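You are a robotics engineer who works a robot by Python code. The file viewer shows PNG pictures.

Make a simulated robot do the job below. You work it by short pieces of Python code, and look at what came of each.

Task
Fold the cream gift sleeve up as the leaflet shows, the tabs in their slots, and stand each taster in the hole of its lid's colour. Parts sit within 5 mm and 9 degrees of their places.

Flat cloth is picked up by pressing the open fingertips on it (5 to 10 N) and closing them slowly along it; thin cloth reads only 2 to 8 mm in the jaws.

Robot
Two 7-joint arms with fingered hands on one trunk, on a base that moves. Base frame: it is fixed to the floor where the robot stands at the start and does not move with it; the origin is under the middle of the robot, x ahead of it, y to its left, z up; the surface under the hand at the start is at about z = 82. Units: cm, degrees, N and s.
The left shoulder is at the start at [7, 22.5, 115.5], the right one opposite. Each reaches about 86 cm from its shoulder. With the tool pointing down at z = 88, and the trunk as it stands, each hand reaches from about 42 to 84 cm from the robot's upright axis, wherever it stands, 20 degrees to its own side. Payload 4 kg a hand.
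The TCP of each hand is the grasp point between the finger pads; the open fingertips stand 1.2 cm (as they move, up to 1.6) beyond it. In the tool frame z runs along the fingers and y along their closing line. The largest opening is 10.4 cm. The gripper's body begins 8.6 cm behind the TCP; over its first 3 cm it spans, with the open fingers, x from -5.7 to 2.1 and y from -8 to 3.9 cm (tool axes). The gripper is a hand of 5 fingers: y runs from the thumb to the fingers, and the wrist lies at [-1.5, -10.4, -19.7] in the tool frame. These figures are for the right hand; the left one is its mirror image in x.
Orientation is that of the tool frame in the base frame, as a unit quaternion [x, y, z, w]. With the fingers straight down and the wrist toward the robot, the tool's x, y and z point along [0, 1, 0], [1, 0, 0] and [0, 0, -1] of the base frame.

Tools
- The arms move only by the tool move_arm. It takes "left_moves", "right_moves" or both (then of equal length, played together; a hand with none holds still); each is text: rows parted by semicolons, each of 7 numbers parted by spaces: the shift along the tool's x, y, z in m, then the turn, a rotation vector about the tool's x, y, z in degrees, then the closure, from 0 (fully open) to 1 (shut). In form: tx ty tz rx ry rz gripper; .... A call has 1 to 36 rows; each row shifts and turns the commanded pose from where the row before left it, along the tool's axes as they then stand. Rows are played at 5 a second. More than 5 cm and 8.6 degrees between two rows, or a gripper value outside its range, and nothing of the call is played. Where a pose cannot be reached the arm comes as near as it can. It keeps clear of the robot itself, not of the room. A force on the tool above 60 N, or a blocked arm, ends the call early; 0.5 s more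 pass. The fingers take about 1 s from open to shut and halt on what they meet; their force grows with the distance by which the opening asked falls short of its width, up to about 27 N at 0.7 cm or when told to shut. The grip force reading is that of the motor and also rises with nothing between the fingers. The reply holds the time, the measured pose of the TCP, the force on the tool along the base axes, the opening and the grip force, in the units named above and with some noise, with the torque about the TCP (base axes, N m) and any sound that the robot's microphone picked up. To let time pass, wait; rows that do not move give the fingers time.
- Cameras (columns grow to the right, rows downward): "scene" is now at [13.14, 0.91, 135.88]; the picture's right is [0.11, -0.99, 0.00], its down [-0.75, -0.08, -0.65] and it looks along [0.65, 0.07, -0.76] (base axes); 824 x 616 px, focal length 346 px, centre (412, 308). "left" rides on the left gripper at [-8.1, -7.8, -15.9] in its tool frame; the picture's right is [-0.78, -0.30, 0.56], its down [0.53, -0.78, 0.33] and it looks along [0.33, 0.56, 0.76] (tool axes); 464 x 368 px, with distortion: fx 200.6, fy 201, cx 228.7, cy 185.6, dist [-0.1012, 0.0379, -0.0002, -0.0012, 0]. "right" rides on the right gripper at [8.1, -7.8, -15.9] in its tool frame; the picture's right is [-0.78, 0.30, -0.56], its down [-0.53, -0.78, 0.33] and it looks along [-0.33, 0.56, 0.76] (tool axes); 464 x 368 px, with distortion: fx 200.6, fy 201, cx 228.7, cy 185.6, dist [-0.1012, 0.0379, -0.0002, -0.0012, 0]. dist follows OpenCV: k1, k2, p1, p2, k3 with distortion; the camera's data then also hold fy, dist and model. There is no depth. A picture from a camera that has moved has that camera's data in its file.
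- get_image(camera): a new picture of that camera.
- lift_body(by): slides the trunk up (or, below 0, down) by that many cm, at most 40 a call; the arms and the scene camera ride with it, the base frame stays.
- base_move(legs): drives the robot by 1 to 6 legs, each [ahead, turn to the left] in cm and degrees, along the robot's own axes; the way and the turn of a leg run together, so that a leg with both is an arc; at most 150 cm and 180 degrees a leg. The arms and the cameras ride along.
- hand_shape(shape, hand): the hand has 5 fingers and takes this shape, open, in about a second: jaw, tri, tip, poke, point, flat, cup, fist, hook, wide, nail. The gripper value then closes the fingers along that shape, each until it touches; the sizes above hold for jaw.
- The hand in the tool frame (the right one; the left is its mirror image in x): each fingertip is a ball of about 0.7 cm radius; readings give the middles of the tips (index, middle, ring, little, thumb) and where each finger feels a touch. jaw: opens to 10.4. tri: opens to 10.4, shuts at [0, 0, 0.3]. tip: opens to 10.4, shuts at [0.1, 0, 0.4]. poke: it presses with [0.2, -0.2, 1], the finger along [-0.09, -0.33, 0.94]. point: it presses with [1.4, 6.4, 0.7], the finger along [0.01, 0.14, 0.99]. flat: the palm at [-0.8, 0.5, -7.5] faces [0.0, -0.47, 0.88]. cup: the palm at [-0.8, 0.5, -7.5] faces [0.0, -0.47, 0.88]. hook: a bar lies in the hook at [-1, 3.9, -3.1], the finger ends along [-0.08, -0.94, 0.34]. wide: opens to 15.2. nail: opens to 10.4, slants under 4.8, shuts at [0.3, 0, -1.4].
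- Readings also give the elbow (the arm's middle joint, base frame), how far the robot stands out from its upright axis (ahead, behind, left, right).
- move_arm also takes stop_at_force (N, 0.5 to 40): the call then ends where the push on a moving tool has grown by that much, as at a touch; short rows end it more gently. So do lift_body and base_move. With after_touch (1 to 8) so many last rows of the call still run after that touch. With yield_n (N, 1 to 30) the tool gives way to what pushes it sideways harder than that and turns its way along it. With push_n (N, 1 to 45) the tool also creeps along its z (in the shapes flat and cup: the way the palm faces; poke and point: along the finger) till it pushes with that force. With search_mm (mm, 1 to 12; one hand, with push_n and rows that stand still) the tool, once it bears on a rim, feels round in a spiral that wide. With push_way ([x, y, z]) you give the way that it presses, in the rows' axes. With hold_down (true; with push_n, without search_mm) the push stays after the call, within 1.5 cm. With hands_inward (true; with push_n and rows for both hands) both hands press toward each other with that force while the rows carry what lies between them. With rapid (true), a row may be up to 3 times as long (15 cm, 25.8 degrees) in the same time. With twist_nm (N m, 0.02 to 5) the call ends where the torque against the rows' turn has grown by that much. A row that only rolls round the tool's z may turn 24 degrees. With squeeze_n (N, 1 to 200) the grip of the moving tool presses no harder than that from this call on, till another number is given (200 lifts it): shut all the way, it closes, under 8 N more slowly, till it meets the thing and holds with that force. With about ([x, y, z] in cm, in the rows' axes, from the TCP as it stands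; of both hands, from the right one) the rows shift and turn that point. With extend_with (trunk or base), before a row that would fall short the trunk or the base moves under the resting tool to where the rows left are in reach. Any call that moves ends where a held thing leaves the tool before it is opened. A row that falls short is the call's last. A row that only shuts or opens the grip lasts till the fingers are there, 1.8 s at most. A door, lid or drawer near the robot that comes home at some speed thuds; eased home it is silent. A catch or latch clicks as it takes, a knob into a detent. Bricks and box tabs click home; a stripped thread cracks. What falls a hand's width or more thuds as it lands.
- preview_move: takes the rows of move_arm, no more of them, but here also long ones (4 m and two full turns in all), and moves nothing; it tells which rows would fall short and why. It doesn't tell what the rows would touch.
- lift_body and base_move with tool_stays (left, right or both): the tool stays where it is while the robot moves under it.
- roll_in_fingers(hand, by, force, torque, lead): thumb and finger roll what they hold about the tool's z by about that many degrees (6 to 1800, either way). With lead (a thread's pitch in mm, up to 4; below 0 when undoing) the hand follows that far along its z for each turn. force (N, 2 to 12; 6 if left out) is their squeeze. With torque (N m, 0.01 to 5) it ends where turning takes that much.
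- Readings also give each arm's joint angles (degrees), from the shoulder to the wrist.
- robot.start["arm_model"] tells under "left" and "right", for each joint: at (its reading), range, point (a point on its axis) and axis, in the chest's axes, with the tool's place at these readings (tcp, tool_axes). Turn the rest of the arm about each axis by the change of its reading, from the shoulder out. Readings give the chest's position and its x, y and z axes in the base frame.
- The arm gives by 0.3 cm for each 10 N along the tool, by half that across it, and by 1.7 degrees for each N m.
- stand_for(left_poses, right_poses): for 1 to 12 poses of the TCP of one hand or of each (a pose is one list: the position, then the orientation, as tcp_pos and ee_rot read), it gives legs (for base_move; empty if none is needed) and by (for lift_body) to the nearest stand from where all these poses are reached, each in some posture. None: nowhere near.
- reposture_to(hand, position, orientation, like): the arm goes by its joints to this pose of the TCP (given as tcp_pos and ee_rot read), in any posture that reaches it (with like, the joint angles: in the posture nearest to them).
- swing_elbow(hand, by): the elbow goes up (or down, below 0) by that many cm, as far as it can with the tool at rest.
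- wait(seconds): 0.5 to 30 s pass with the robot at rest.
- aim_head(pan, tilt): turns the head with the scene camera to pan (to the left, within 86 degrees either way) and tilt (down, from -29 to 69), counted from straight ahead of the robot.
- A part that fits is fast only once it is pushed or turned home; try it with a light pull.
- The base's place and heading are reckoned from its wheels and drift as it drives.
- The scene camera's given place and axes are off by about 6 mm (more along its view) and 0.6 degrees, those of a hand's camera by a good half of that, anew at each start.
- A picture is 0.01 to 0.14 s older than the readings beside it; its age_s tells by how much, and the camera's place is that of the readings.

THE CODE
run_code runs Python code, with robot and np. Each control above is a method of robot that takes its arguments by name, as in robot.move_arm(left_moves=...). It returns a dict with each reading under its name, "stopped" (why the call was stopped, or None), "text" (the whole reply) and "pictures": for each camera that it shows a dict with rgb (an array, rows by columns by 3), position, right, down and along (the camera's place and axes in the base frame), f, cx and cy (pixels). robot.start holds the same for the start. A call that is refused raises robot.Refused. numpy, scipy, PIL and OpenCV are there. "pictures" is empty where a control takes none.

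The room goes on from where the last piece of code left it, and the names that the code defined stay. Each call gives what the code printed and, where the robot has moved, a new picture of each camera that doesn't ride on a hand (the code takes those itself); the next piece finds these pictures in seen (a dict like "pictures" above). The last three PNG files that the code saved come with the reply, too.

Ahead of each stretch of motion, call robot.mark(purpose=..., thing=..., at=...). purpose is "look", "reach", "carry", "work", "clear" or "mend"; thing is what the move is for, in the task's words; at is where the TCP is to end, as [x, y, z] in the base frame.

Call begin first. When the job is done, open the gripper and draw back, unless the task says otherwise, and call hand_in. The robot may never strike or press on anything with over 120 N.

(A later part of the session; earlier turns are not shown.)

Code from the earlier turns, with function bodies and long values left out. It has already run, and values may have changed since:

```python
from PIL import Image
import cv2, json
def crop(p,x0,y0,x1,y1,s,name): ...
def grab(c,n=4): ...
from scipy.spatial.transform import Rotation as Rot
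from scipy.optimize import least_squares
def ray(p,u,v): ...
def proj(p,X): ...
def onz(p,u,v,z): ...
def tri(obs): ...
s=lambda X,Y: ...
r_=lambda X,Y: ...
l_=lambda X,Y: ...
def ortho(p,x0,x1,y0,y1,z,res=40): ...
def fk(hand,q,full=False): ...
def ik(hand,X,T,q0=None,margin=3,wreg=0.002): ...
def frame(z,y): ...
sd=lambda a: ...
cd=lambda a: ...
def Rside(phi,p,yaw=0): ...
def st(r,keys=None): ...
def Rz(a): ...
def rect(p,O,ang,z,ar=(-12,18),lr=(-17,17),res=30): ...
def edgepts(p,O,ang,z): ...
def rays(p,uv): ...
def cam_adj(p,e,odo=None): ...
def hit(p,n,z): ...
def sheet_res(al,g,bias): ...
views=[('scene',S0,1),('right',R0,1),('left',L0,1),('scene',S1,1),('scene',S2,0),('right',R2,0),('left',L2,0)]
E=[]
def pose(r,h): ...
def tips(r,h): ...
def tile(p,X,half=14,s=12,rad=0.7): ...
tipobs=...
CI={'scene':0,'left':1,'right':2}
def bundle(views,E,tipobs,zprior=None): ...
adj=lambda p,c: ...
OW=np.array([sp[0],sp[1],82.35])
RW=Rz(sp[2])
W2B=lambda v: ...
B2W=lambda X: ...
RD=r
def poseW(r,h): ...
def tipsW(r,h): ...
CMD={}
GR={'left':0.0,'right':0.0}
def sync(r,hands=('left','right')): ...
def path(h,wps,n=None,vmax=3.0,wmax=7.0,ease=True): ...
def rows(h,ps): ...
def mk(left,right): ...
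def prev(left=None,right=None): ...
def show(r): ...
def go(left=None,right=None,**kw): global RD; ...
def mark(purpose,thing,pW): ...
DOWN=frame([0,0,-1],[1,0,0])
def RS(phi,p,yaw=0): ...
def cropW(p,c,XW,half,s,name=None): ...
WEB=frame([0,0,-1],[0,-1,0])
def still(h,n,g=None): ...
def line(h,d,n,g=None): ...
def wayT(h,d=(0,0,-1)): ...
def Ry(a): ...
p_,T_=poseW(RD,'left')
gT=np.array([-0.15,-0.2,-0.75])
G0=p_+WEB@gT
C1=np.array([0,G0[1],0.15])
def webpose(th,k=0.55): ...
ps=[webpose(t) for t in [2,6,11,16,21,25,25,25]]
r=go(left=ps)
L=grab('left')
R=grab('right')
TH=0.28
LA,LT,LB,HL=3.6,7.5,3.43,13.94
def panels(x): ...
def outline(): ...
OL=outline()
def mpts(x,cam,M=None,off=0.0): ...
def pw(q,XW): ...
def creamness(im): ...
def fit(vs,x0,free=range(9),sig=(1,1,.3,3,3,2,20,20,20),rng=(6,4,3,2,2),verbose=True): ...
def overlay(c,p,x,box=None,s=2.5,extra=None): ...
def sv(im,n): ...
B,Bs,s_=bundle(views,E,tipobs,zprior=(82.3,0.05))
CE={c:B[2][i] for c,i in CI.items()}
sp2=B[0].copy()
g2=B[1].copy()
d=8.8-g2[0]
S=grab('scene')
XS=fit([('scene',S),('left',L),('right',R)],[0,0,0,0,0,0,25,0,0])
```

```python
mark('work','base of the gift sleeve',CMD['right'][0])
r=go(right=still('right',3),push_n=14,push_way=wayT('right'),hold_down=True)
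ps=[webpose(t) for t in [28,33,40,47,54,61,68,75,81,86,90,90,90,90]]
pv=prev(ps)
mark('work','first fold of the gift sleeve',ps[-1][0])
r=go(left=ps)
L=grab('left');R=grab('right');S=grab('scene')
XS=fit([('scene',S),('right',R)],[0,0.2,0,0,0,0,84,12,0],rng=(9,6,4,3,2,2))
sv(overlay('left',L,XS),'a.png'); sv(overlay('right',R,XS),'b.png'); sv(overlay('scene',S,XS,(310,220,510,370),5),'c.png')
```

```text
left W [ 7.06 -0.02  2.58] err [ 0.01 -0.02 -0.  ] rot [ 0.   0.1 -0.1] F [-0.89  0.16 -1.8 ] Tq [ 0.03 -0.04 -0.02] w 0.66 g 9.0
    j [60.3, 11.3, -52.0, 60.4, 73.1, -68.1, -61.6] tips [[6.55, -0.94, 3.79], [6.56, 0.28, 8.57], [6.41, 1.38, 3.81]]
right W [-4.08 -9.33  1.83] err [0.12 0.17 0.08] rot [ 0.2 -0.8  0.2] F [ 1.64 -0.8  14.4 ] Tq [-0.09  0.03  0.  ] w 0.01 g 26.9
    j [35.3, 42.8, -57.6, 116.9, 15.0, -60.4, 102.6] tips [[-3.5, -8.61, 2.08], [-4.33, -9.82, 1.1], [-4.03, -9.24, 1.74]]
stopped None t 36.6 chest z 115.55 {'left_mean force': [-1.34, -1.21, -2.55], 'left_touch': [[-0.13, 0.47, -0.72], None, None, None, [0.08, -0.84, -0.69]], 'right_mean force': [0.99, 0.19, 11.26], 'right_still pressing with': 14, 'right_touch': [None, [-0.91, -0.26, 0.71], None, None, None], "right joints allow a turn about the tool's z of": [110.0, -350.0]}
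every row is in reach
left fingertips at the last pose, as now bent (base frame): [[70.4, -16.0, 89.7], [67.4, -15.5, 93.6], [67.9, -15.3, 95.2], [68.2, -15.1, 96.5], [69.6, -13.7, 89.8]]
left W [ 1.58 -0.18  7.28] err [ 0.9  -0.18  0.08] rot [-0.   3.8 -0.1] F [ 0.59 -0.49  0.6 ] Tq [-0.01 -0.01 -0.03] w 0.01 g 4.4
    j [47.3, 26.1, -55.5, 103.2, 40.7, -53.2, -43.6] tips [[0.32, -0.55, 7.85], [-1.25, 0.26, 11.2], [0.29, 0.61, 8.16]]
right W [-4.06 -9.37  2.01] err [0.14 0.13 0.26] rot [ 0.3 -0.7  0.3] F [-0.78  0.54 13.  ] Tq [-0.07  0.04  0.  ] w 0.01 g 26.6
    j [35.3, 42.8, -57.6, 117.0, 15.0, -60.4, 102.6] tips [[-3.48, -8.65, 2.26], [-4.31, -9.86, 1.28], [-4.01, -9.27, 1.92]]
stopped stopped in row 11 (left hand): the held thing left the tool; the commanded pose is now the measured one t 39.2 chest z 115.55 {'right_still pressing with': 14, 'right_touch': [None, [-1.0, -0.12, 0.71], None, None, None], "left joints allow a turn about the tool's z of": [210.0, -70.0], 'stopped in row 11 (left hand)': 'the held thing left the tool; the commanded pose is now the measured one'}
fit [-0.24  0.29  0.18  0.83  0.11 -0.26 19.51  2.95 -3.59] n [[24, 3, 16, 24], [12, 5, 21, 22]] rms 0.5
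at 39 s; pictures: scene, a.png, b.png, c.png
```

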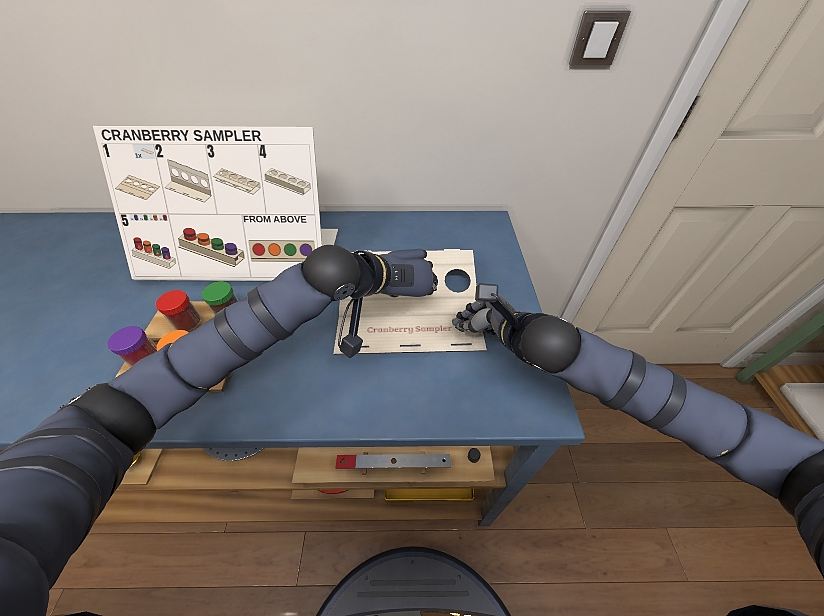

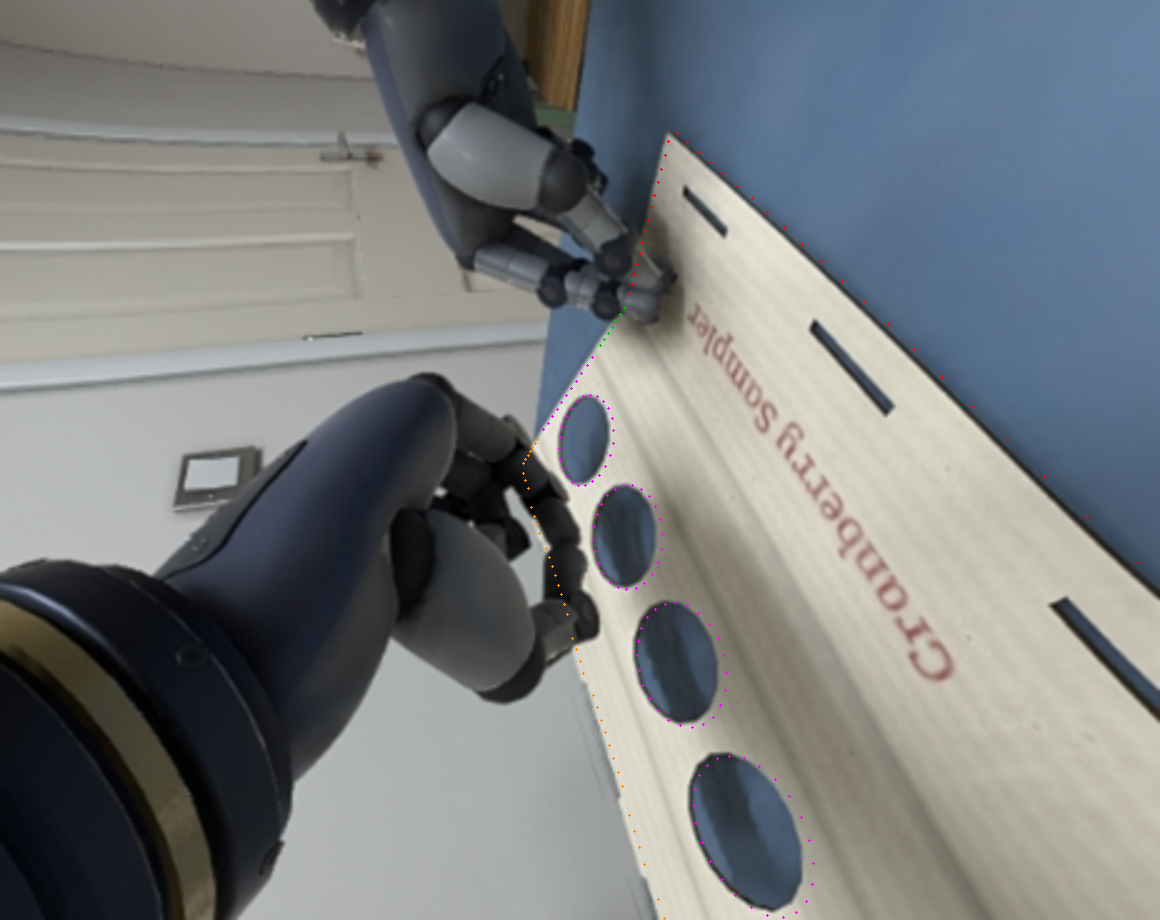

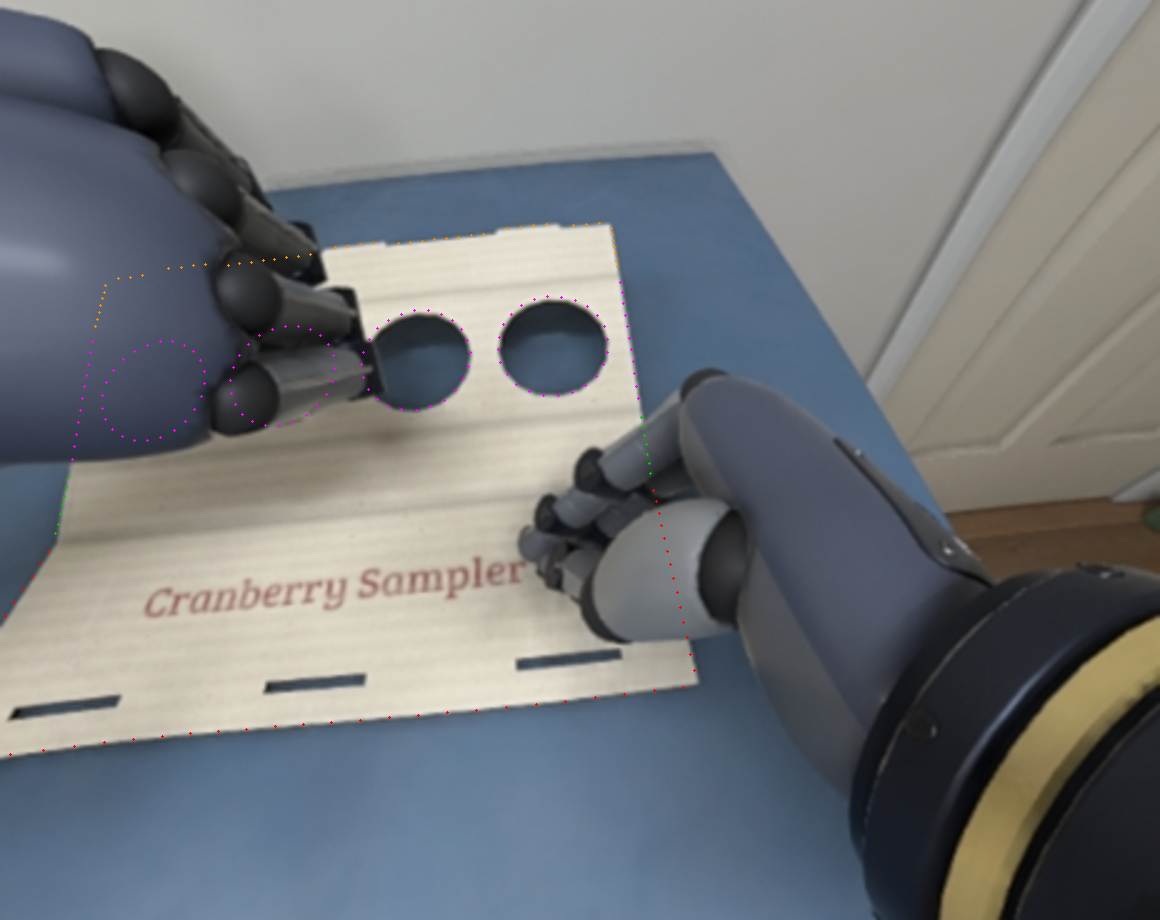

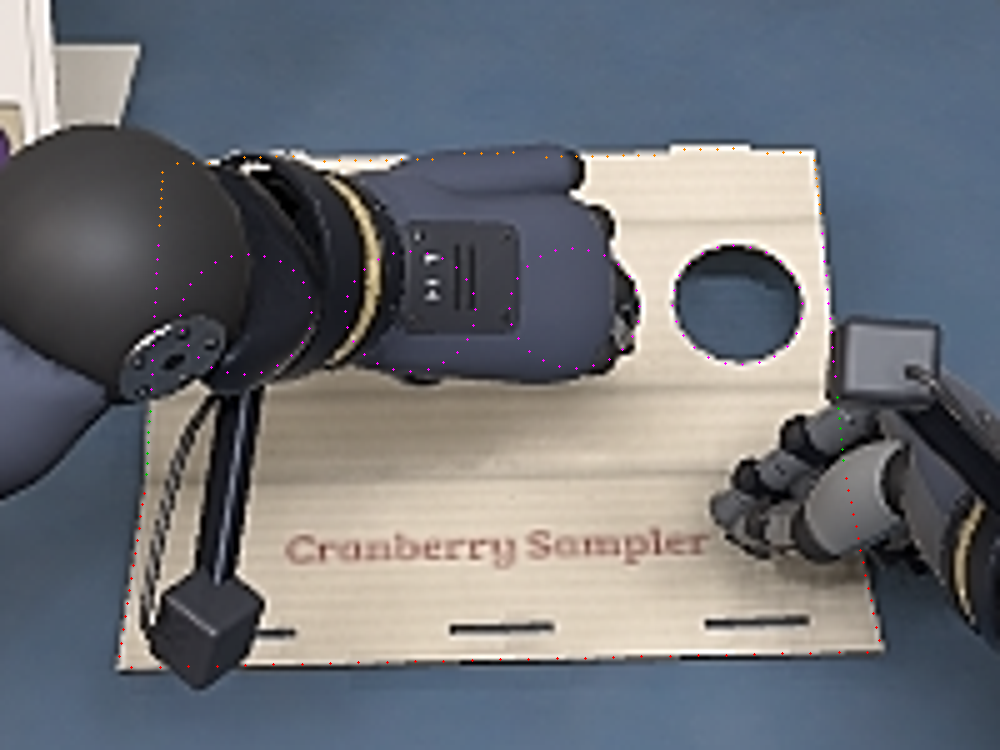

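```python
sync(RD); 
def FLAT(beta,psi,roll=0):
    f=np.array([sd(psi)*cd(beta),cd(psi)*cd(beta),-sd(beta)]); n=np.array([-sd(psi)*sd(beta),-cd(psi)*sd(beta),-cd(beta)])
    a=np.radians(28.1); T=frame(np.sin(a)*f+np.cos(a)*n,np.cos(a)*f-np.sin(a)*n)
    return Rot.from_rotvec(f*np.radians(roll)).as_matrix()@T
TF=FLAT(12,15); tipF=np.array([-0.6,10.6,-2.1])
pF=np.array([-3.7,-12,1.0])-TF@tipF; print(pF,TF)
pl=path('left',[([4,-3,11],Rz(-50)@Ry(-22)@DOWN,1.0),([9.3,-7.3,11],DOWN,1.0)],n=18)
pr=path('right',[(CMD['right'][0]+[0,-1,3],CMD['right'][1],1.0),(pF+[0,-1,9.5],TF,1.0)],n=18)
pv=prev(pl,pr)
pv2=prev(None,path('right',[(pF+[0,-1,9.5],TF,1.0),(pF,TF,1.0)]))
pv3=prev(path('left',[([9.3,-7.3,11],DOWN,1.0),([9.3,-7.3,3],DOWN,1.0)]))
```

```text
[ -6.76 -21.12  -3.96] [[-0.97  0.25  0.07]
 [ 0.26  0.93  0.27]
 [ 0.    0.28 -0.96]]
every row is in reach
left fingertips at the last pose, as now bent (base frame): [[82.2, -19.5, 94.1], [81.1, -18.5, 97.5], [80.2, -17.0, 98.3], [79.8, -15.9, 99.0], [80.9, -19.6, 94.3]]
right fingertips at the last pose, as now bent (base frame): [[69.3, -37.6, 86.3], [71.1, -37.8, 86.5], [72.8, -40.1, 92.8], [74.1, -40.3, 93.3], [70.2, -37.9, 86.6]]
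every row is in reach
right fingertips at the last pose, as now bent (base frame): [[69.0, -36.7, 76.8], [70.8, -37.0, 76.9], [72.5, -39.2, 83.2], [73.7, -39.4, 83.8], [69.9, -37.0, 77.0]]
every row is in reach
left fingertips at the last pose, as now bent (base frame): [[82.1, -19.5, 86.1], [81.0, -18.5, 89.5], [80.1, -17.0, 90.3], [79.7, -15.9, 91.0], [80.9, -19.6, 86.3]]
at 39 s; pictures: scene
```

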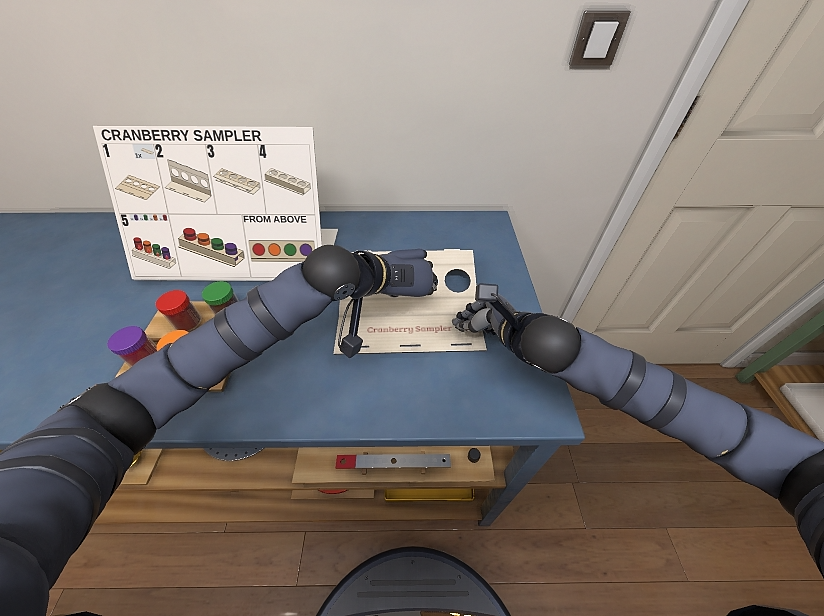

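```python
mark('mend','cream gift sleeve',[9.3,-7.3,11])
r=go(pl,pr,squeeze_n=200)
r=robot.hand_shape(shape='flat',hand='right'); GR['right']=0.0
r=robot.hand_shape(shape='jaw',hand='left'); GR['left']=0.0; RD=r
show(r); print(r['left_fingertips'],r['right_fingertips']); print(tipsW(r,'right'))
L=grab('left');R=grab('right');S=grab('scene')
XS=fit([('scene',S),('right',R),('left',L)],[-0.2,0.3,0,0.8,15,0,20,3,-3],sig=(1,1,.3,3,15,2,20,20,20),rng=(9,6,4,3,2,2))
sv(overlay('left',L,XS),'a.png'); sv(overlay('right',R,XS),'b.png'); sv(overlay('scene',S,XS,(310,200,610,400),4),'c.png')
```

```text
left W [ 9.46 -7.22 10.82] err [ 0.16  0.08 -0.18] rot [ 0.3  0.1 -0.1] F [-0.25 -0.14  0.6 ] Tq [-0.02  0.03  0.01] w 0.01 g 27.3
    j [67.3, -6.6, -53.5, 59.9, 20.3, -84.6, 48.7] tips [[9.82, -7.83, 12.22], [9.26, -6.39, 16.73], [8.86, -7.46, 12.24]]
right W [ -6.7  -22.07   4.69] err [ 0.07  0.05 -0.85] rot [-0.2  0.1 -0.3] F [ 0.67  0.85 -0.4 ] Tq [ 0.02  0.   -0.02] w 0.01 g 26.8
    j [58.3, 63.2, -70.5, 95.3, 122.2, -49.8, -65.0] tips [[-7.54, -21.47, 4.35], [-5.85, -22.3, 4.45], [-6.82, -22.02, 4.59]]
stopped None t 43.3 chest z 115.74 {"left joints allow a turn about the tool's z of": [80.0, -30.0], "right joints allow a turn about the tool's z of": [30.0, -140.0]}
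left W [ 9.49 -7.25 10.78] err [ 0.19  0.05 -0.22] rot [-0.2  0.3  0. ] F [-0.09  0.76  0.1 ] Tq [ 0.02  0.   -0.02] w 9.81 g 0.0
    j [67.1, -6.5, -53.2, 60.0, 20.4, -84.3, 48.8] tips [[15.04, -7.69, 10.34], [15.04, -6.2, 10.24], [3.78, -7.3, 10.54]]
right W [ -6.71 -22.08   4.69] err [ 0.05  0.04 -0.85] rot [-0.3  0.3 -0.2] F [-0.18 -0.26  0.7 ] Tq [-0.    0.03 -0.02] w 9.6 g 0.0
    j [58.3, 63.2, -70.5, 95.3, 122.1, -49.8, -64.9] tips [[-5.63, -13.54, 9.7], [-3.13, -12.97, 9.41], [-9.52, -16.99, 10.78]]
stopped None t 45.1 chest z 115.74 {}
[[-0.44, 5.55, 0.41], [1.05, 5.55, 0.51], [2.81, 5.29, 0.2], [4.22, 4.71, -1.39], [-0.05, -5.71, 0.27]] [[1.21, 9.56, -2.51], [-1.05, 10.65, -1.9], [-3.16, 9.87, -2.42], [-5.56, 7.49, -3.64], [4.07, 5.67, -4.72]]
[[ -5.63 -13.54   9.7 ]
 [ -3.13 -12.97   9.41]
 [ -1.33 -14.38   9.69]
 [  0.3  -17.54  10.21]
 [ -9.52 -16.99  10.78]]
fit [ 0.06  0.17  0.02  0.98 18.3  -0.1  18.64 -0.32  0.48] n [[14, 5, 59, 26], [0, 3, 1, 0], [2, 7, 53, 25]] rms 0.33
at 45 s; pictures: scene, a.png, b.png, c.png
```

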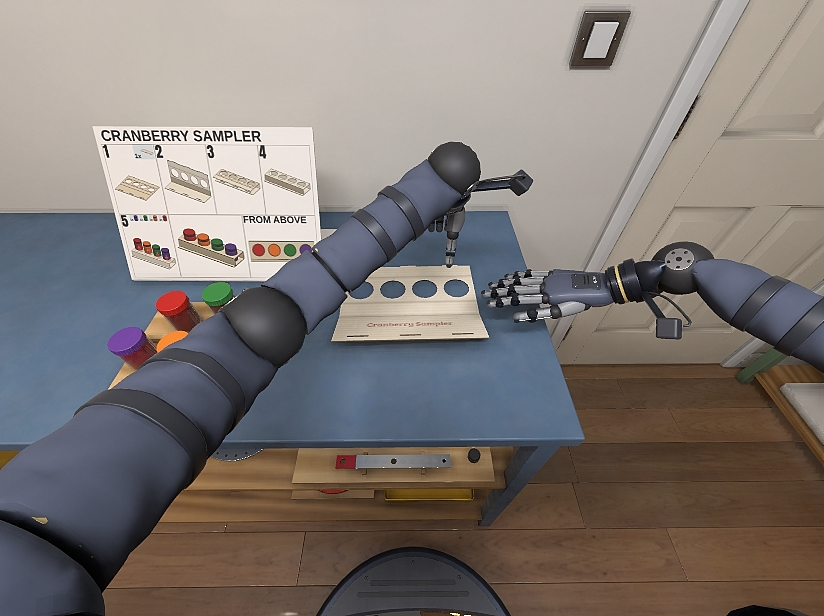

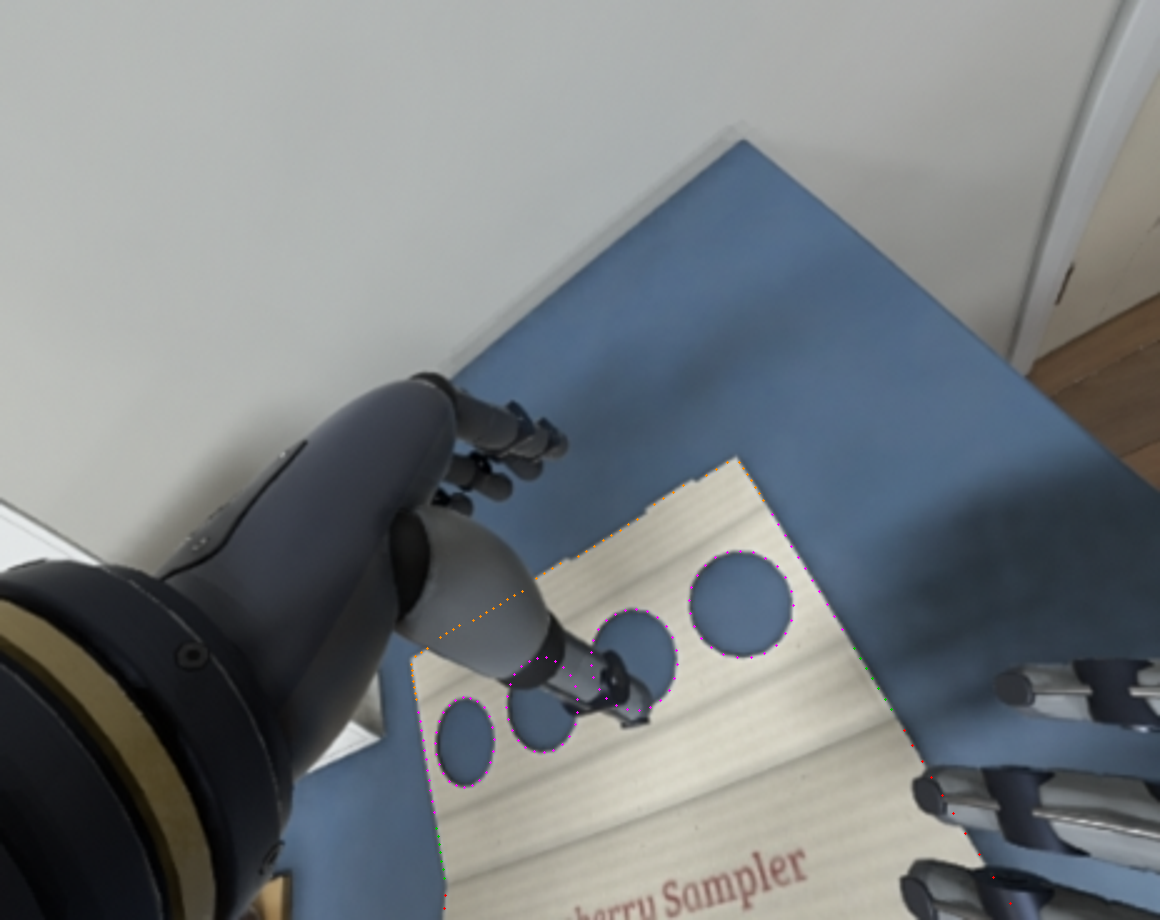

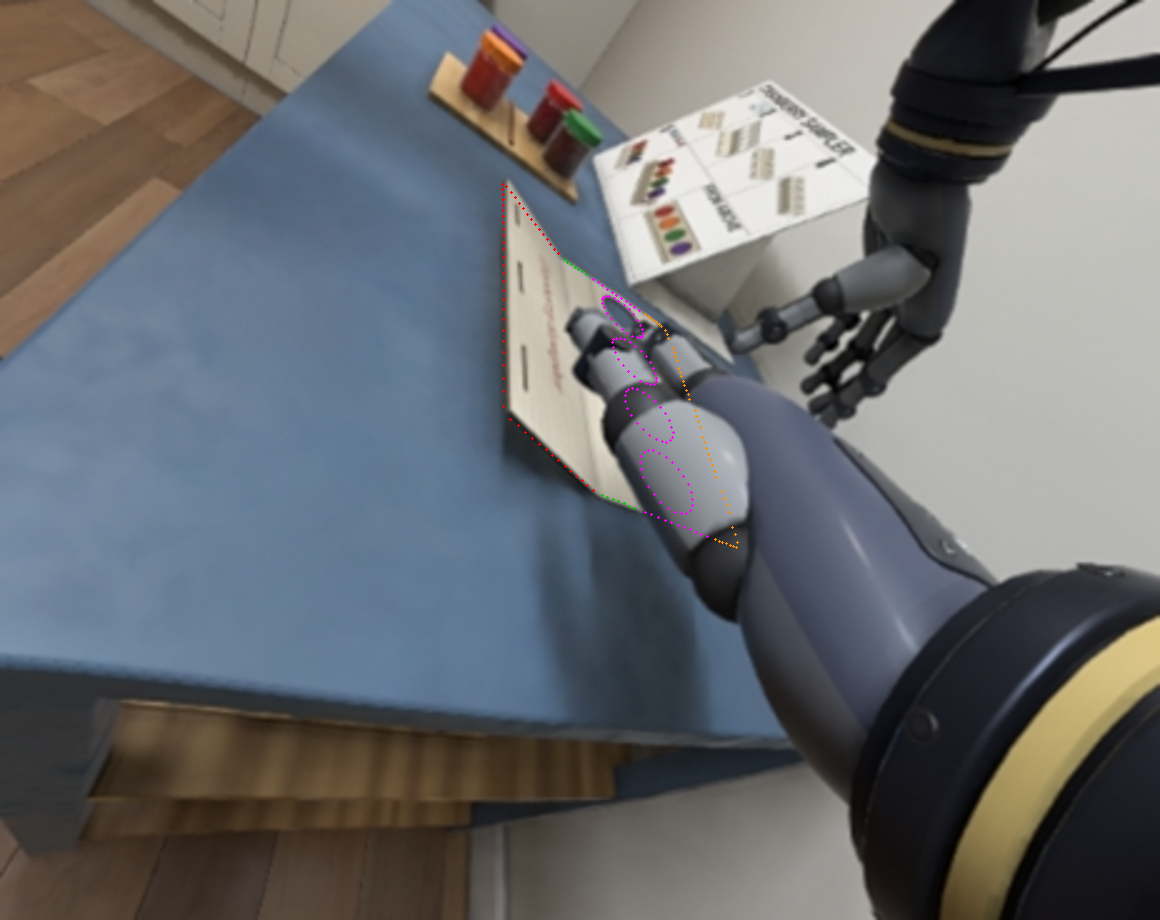

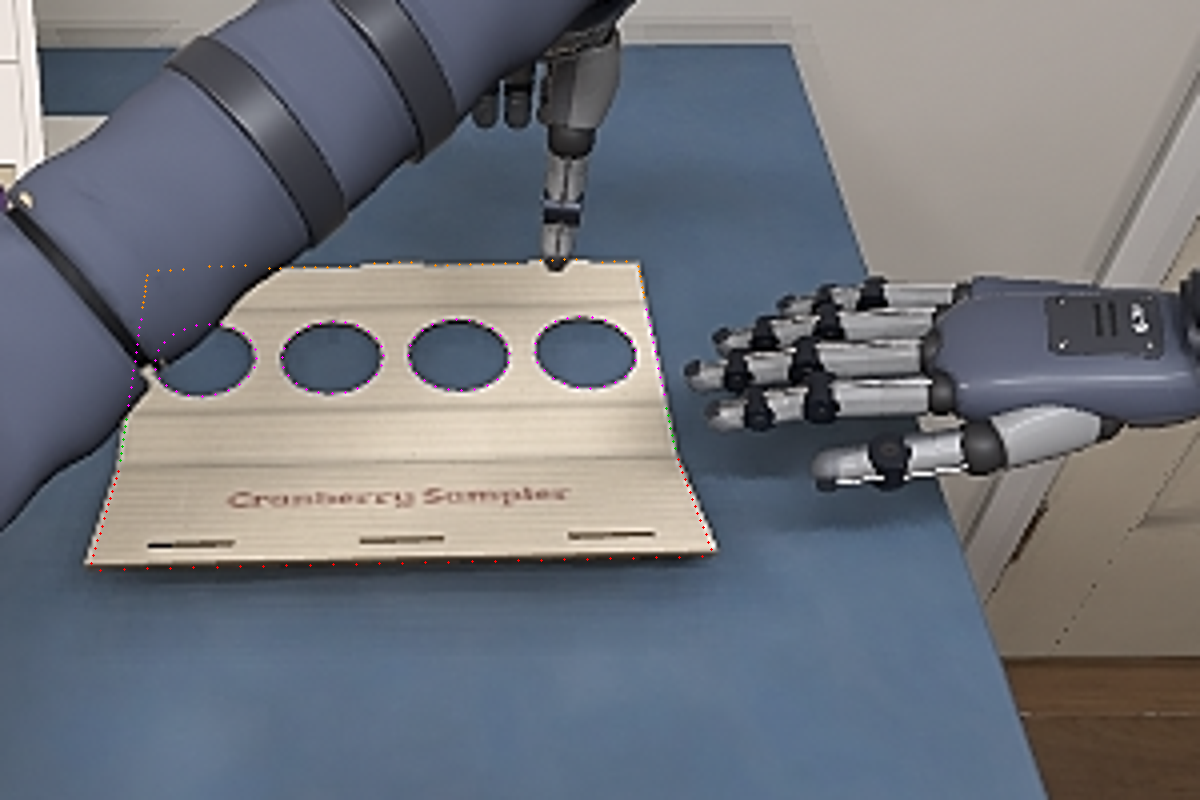

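```python
r=robot.get_image(camera='scene'); RD=r if 'left_fingertips' in r else RD
sync(RD); CMD['left']=(CMD['left'][0],DOWN); CMD['right']=(CMD['right'][0],TF)
print(RD['right_fingertips'],RD['left_fingertips'])
tm=np.array(RD['right_fingertips'][1])
pF=np.array([-3.0,-11.2,1.2])-TF@tm
pr=path('right',[(pF+[0,-0.2,3.2],TF,0),(pF,TF,0)],n=9)
mark('work','base of the gift sleeve',pF)
r=go(right=pr)
r=go(right=still('right',5),push_n=15,push_way=wayT('right'),hold_down=True)
print(tipsW(r,'right'))
L=grab('left');R=grab('right');S=grab('scene')
XS=fit([('scene',S),('right',R),('left',L)],[0,0.2,0,1,0,0,18,0,0],rng=(9,6,4,3,2,2))
sv(overlay('left',L,XS),'a.png'); sv(overlay('right',R,XS),'b.png'); sv(overlay('scene',S,XS,(310,200,610,400),4),'c.png')
```

```text
[[1.21, 9.56, -2.51], [-1.05, 10.65, -1.9], [-3.16, 9.87, -2.42], [-5.56, 7.49, -3.64], [4.07, 5.67, -4.72]] [[-0.44, 5.55, 0.41], [1.05, 5.55, 0.51], [2.81, 5.29, 0.2], [4.22, 4.71, -1.39], [-0.05, -5.71, 0.27]]
left W [ 9.49 -7.25 10.79] err [0.   0.   0.01] rot [-0.2  0.3  0. ] F [-0.67  0.2   0.1 ] Tq [0.02 0.02 0.  ] w 9.74 g 0.1
    j [67.1, -6.5, -53.2, 60.0, 20.4, -84.3, 48.8] tips [[14.87, -7.85, 10.34], [15.39, -6.12, 10.37], [3.49, -7.28, 10.65]]
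right W [ -6.63 -20.43  -3.63] err [-0.11 -0.12 -0.05] rot [-0.2  0.1 -0.3] F [ 0.4  -0.43  0.  ] Tq [-0.01 -0.03  0.02] w 9.6 g 0.0
    j [49.7, 56.6, -70.5, 88.4, 120.9, -44.7, -72.5] tips [[-5.54, -11.9, 1.4], [-3.04, -11.33, 1.11], [-9.43, -15.44, 2.41]]
stopped None t 47.3 chest z 115.74 {"right joints allow a turn about the tool's z of": [20.0, -130.0]}
left W [ 9.57 -7.24 10.81] err [0.08 0.01 0.03] rot [-0.2  0.3  0. ] F [-1.04  0.72 -0.6 ] Tq [-0.03  0.02  0.01] w 9.74 g 0.1
    j [67.1, -6.5, -53.2, 60.0, 20.4, -84.3, 48.8] tips [[14.95, -7.84, 10.36], [15.46, -6.11, 10.39], [3.57, -7.27, 10.67]]
right W [ -6.44 -20.3   -4.78] err [ 0.09 -0.   -1.2 ] rot [ 1.3 -0.8 -0.3] F [-1.53 -2.36 10.3 ] Tq [ 0.9  -0.4   0.01] w 0.0 g 0.0
    j [46.9, 55.5, -68.7, 86.3, 123.3, -44.3, -77.0] tips [[-5.33, -11.74, 0.84], [-2.87, -11.24, 0.7], [-9.34, -15.49, 1.34]]
stopped None t 48.9 chest z 115.72 {'left_mean force': [-0.11, 0.12, -0.06], 'right_mean force': [-0.3, -1.64, 6.25], 'right_still pressing with': 15, 'right_touch': [[1.31, 9.62, -2.17], [-1.1, 10.66, -1.87], [-3.31, 9.8, -2.11], None, None], "right joints allow a turn about the tool's z of": [20.0, -130.0]}
[[ -5.33 -11.74   0.84]
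 [ -2.87 -11.24   0.7 ]
 [ -0.98 -12.84   0.7 ]
 [  0.48 -15.94   0.99]
 [ -9.34 -15.49   1.34]]
fit [-0.14  0.2   0.19  0.94 -1.12 -0.34 19.    2.4  -1.3 ] n [[34, 7, 27, 17], [0, 3, 2, 0], [2, 6, 25, 13]] rms 0.36
at 51 s; pictures: scene, a.png, b.png, c.png
```

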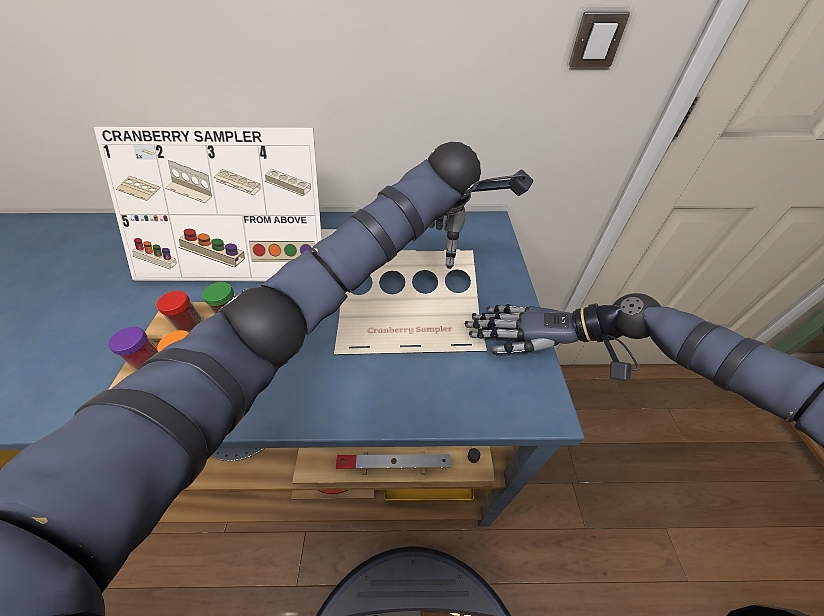

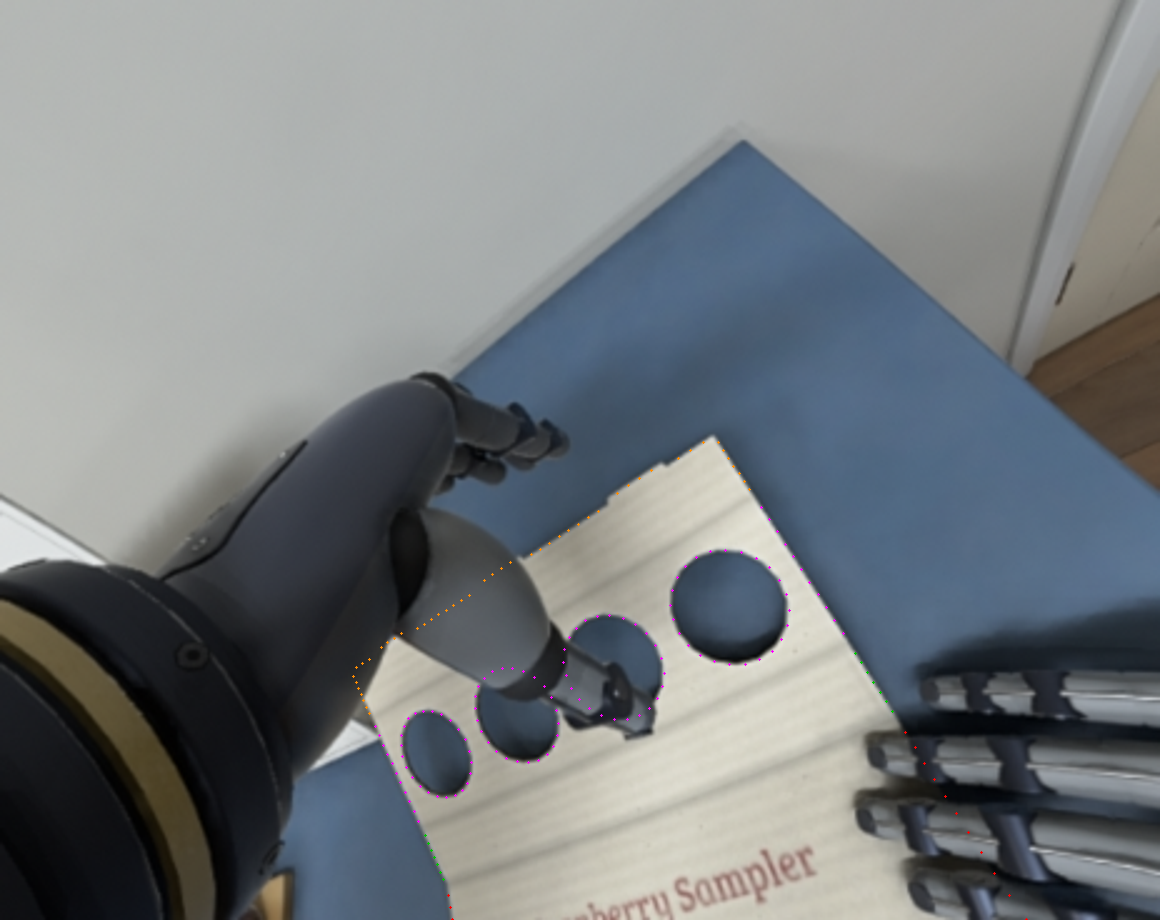

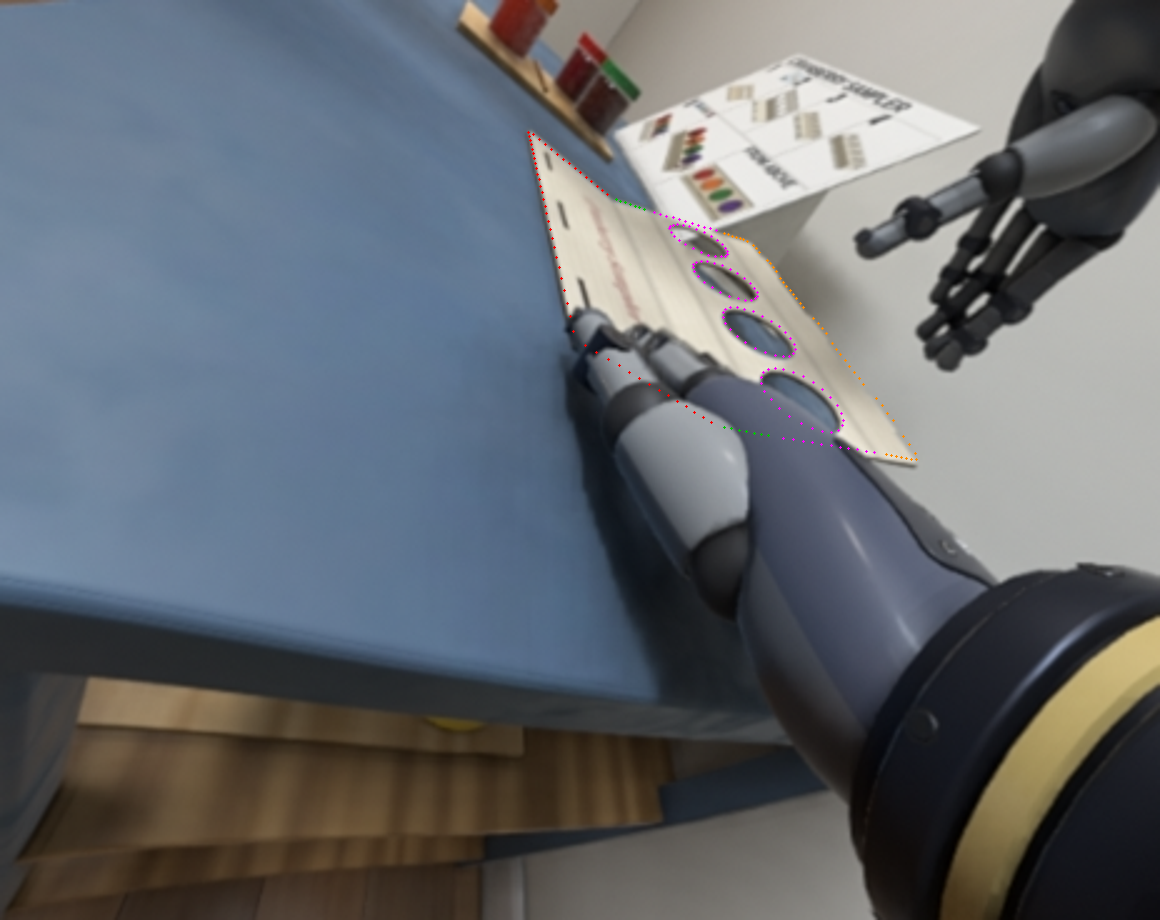

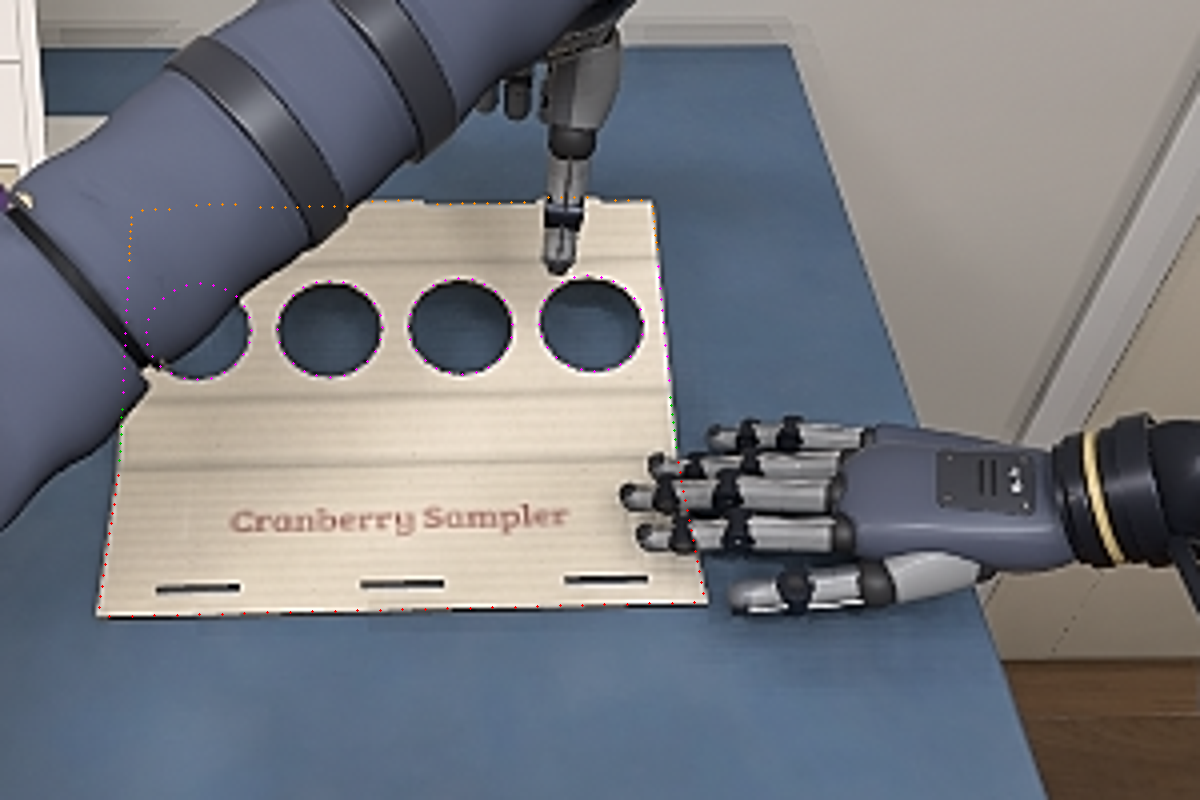

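```python
XB=np.array([-0.1,0.2,0,0.94,0,0])
def wallB(th,sB,l=-6.0,off=0.0):
    o,R_=panels(np.r_[XB,th])[3]; return o+R_@[sB,l,-(TH/2+off)]
fT=np.array([0.3,5.75,0.45])
def fing(th,sB=None,d=1.8,l=-6.4):
    if sB is None:
        E_=wallB(th,LB,l); c=E_+[0.8,0,-d]
    else: c=wallB(th,sB,l,0.72)
    c[1]=l; return c
def lp(c,T=DOWN,g=0.0,ref=None): return (np.array(c)-T@(fT if ref is None else ref),T,g)
wps=[lp([15.3,-6.4,5.5]),lp([15.0,-6.4,3.5]),lp(fing([22,3,0]))]+[lp(fing(t)) for t in ([30,8,0],[40,13,1],[50,19,2],[60,25,3])]+[lp(fing([70,30,4],1.45))]
for w in wps: print(w[0]+DOWN@fT)
pl=path('left',wps,vmax=1.5)
pl+= [pl[-1]]*3
print(len(pl)); pv=prev(pl)
if 'every row is in reach' in pv['text']:
    mark('work','first fold of the gift sleeve',pl[-1][0])
    r=go(left=pl)
    L=grab('left');R=grab('right');S=grab('scene')
    XS=fit([('scene',S),('right',R),('left',L)],np.r_[XB,70,30,4],rng=(9,6,4,3,2,2))
    sv(overlay('left',L,XS),'a.png'); sv(overlay('right',R,XS),'b.png'); sv(overlay('scene',S,XS,(310,200,610,400),4),'c.png')
```

```text
[15.3 -6.4  5.5]
[15.  -6.4  3.5]
[14.11 -6.4   4.18]
[12.62 -6.4   6.76]
[10.2  -6.4   9.34]
[ 7.06 -6.4  11.3 ]
[ 3.52 -6.4  12.35]
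[ 0.42 -6.4  12.52]
24
every row is in reach
left fingertips at the last pose, as now bent (base frame): [[72.7, -21.8, 94.7], [72.6, -20.1, 94.7], [72.2, -18.4, 95.1], [71.5, -17.1, 97.0], [61.5, -24.5, 95.0]]
left W [-5.43 -6.74 13.09] err [-0.1  -0.04  0.12] rot [-0.2  0.3  0. ] F [-0.84  0.35  1.1 ] Tq [-0.02  0.01  0.04] w 9.62 g 0.0
    j [73.2, 7.2, -73.0, 98.5, 37.6, -101.2, 77.6] tips [[0.68, -7.39, 12.85], [0.47, -5.61, 12.67], [-11.43, -6.77, 12.95]]
right W [ -6.35 -20.02  -4.56] err [ 0.18  0.28 -0.98] rot [ 2.6 -1.1 -0.2] F [-0.37 -0.2  16.8 ] Tq [ 1.44 -0.51  0.06] w 0.0 g 0.1
    j [46.4, 55.6, -67.6, 86.3, 124.4, -44.6, -78.1] tips [[-5.42, -11.58, 0.74], [-2.86, -11.25, 0.69], [-9.3, -15.34, 1.65]]
stopped None t 58.8 chest z 115.39 {'left_mean force': [0.46, 0.09, 0.23], 'left_touch': [[-0.94, 4.6, -1.92], None, None, None, None], 'right_mean force': [-0.65, 0.14, 15.77], 'right_still pressing with': 15, 'right_touch': [[1.18, 9.43, -1.93], [-1.11, 10.5, -1.62], [-3.27, 9.53, -1.82], None, None], "left joints allow a turn about the tool's z of": [170.0, -100.0]}
fit [-0.13  0.16  0.2   0.95 -1.41  0.06 78.6  19.17 -3.97] n [[24, 5, 30, 9], [0, 0, 0, 0], [21, 0, 1, 2]] rms 0.4
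at 59 s; pictures: scene, a.png, b.png, c.png
```

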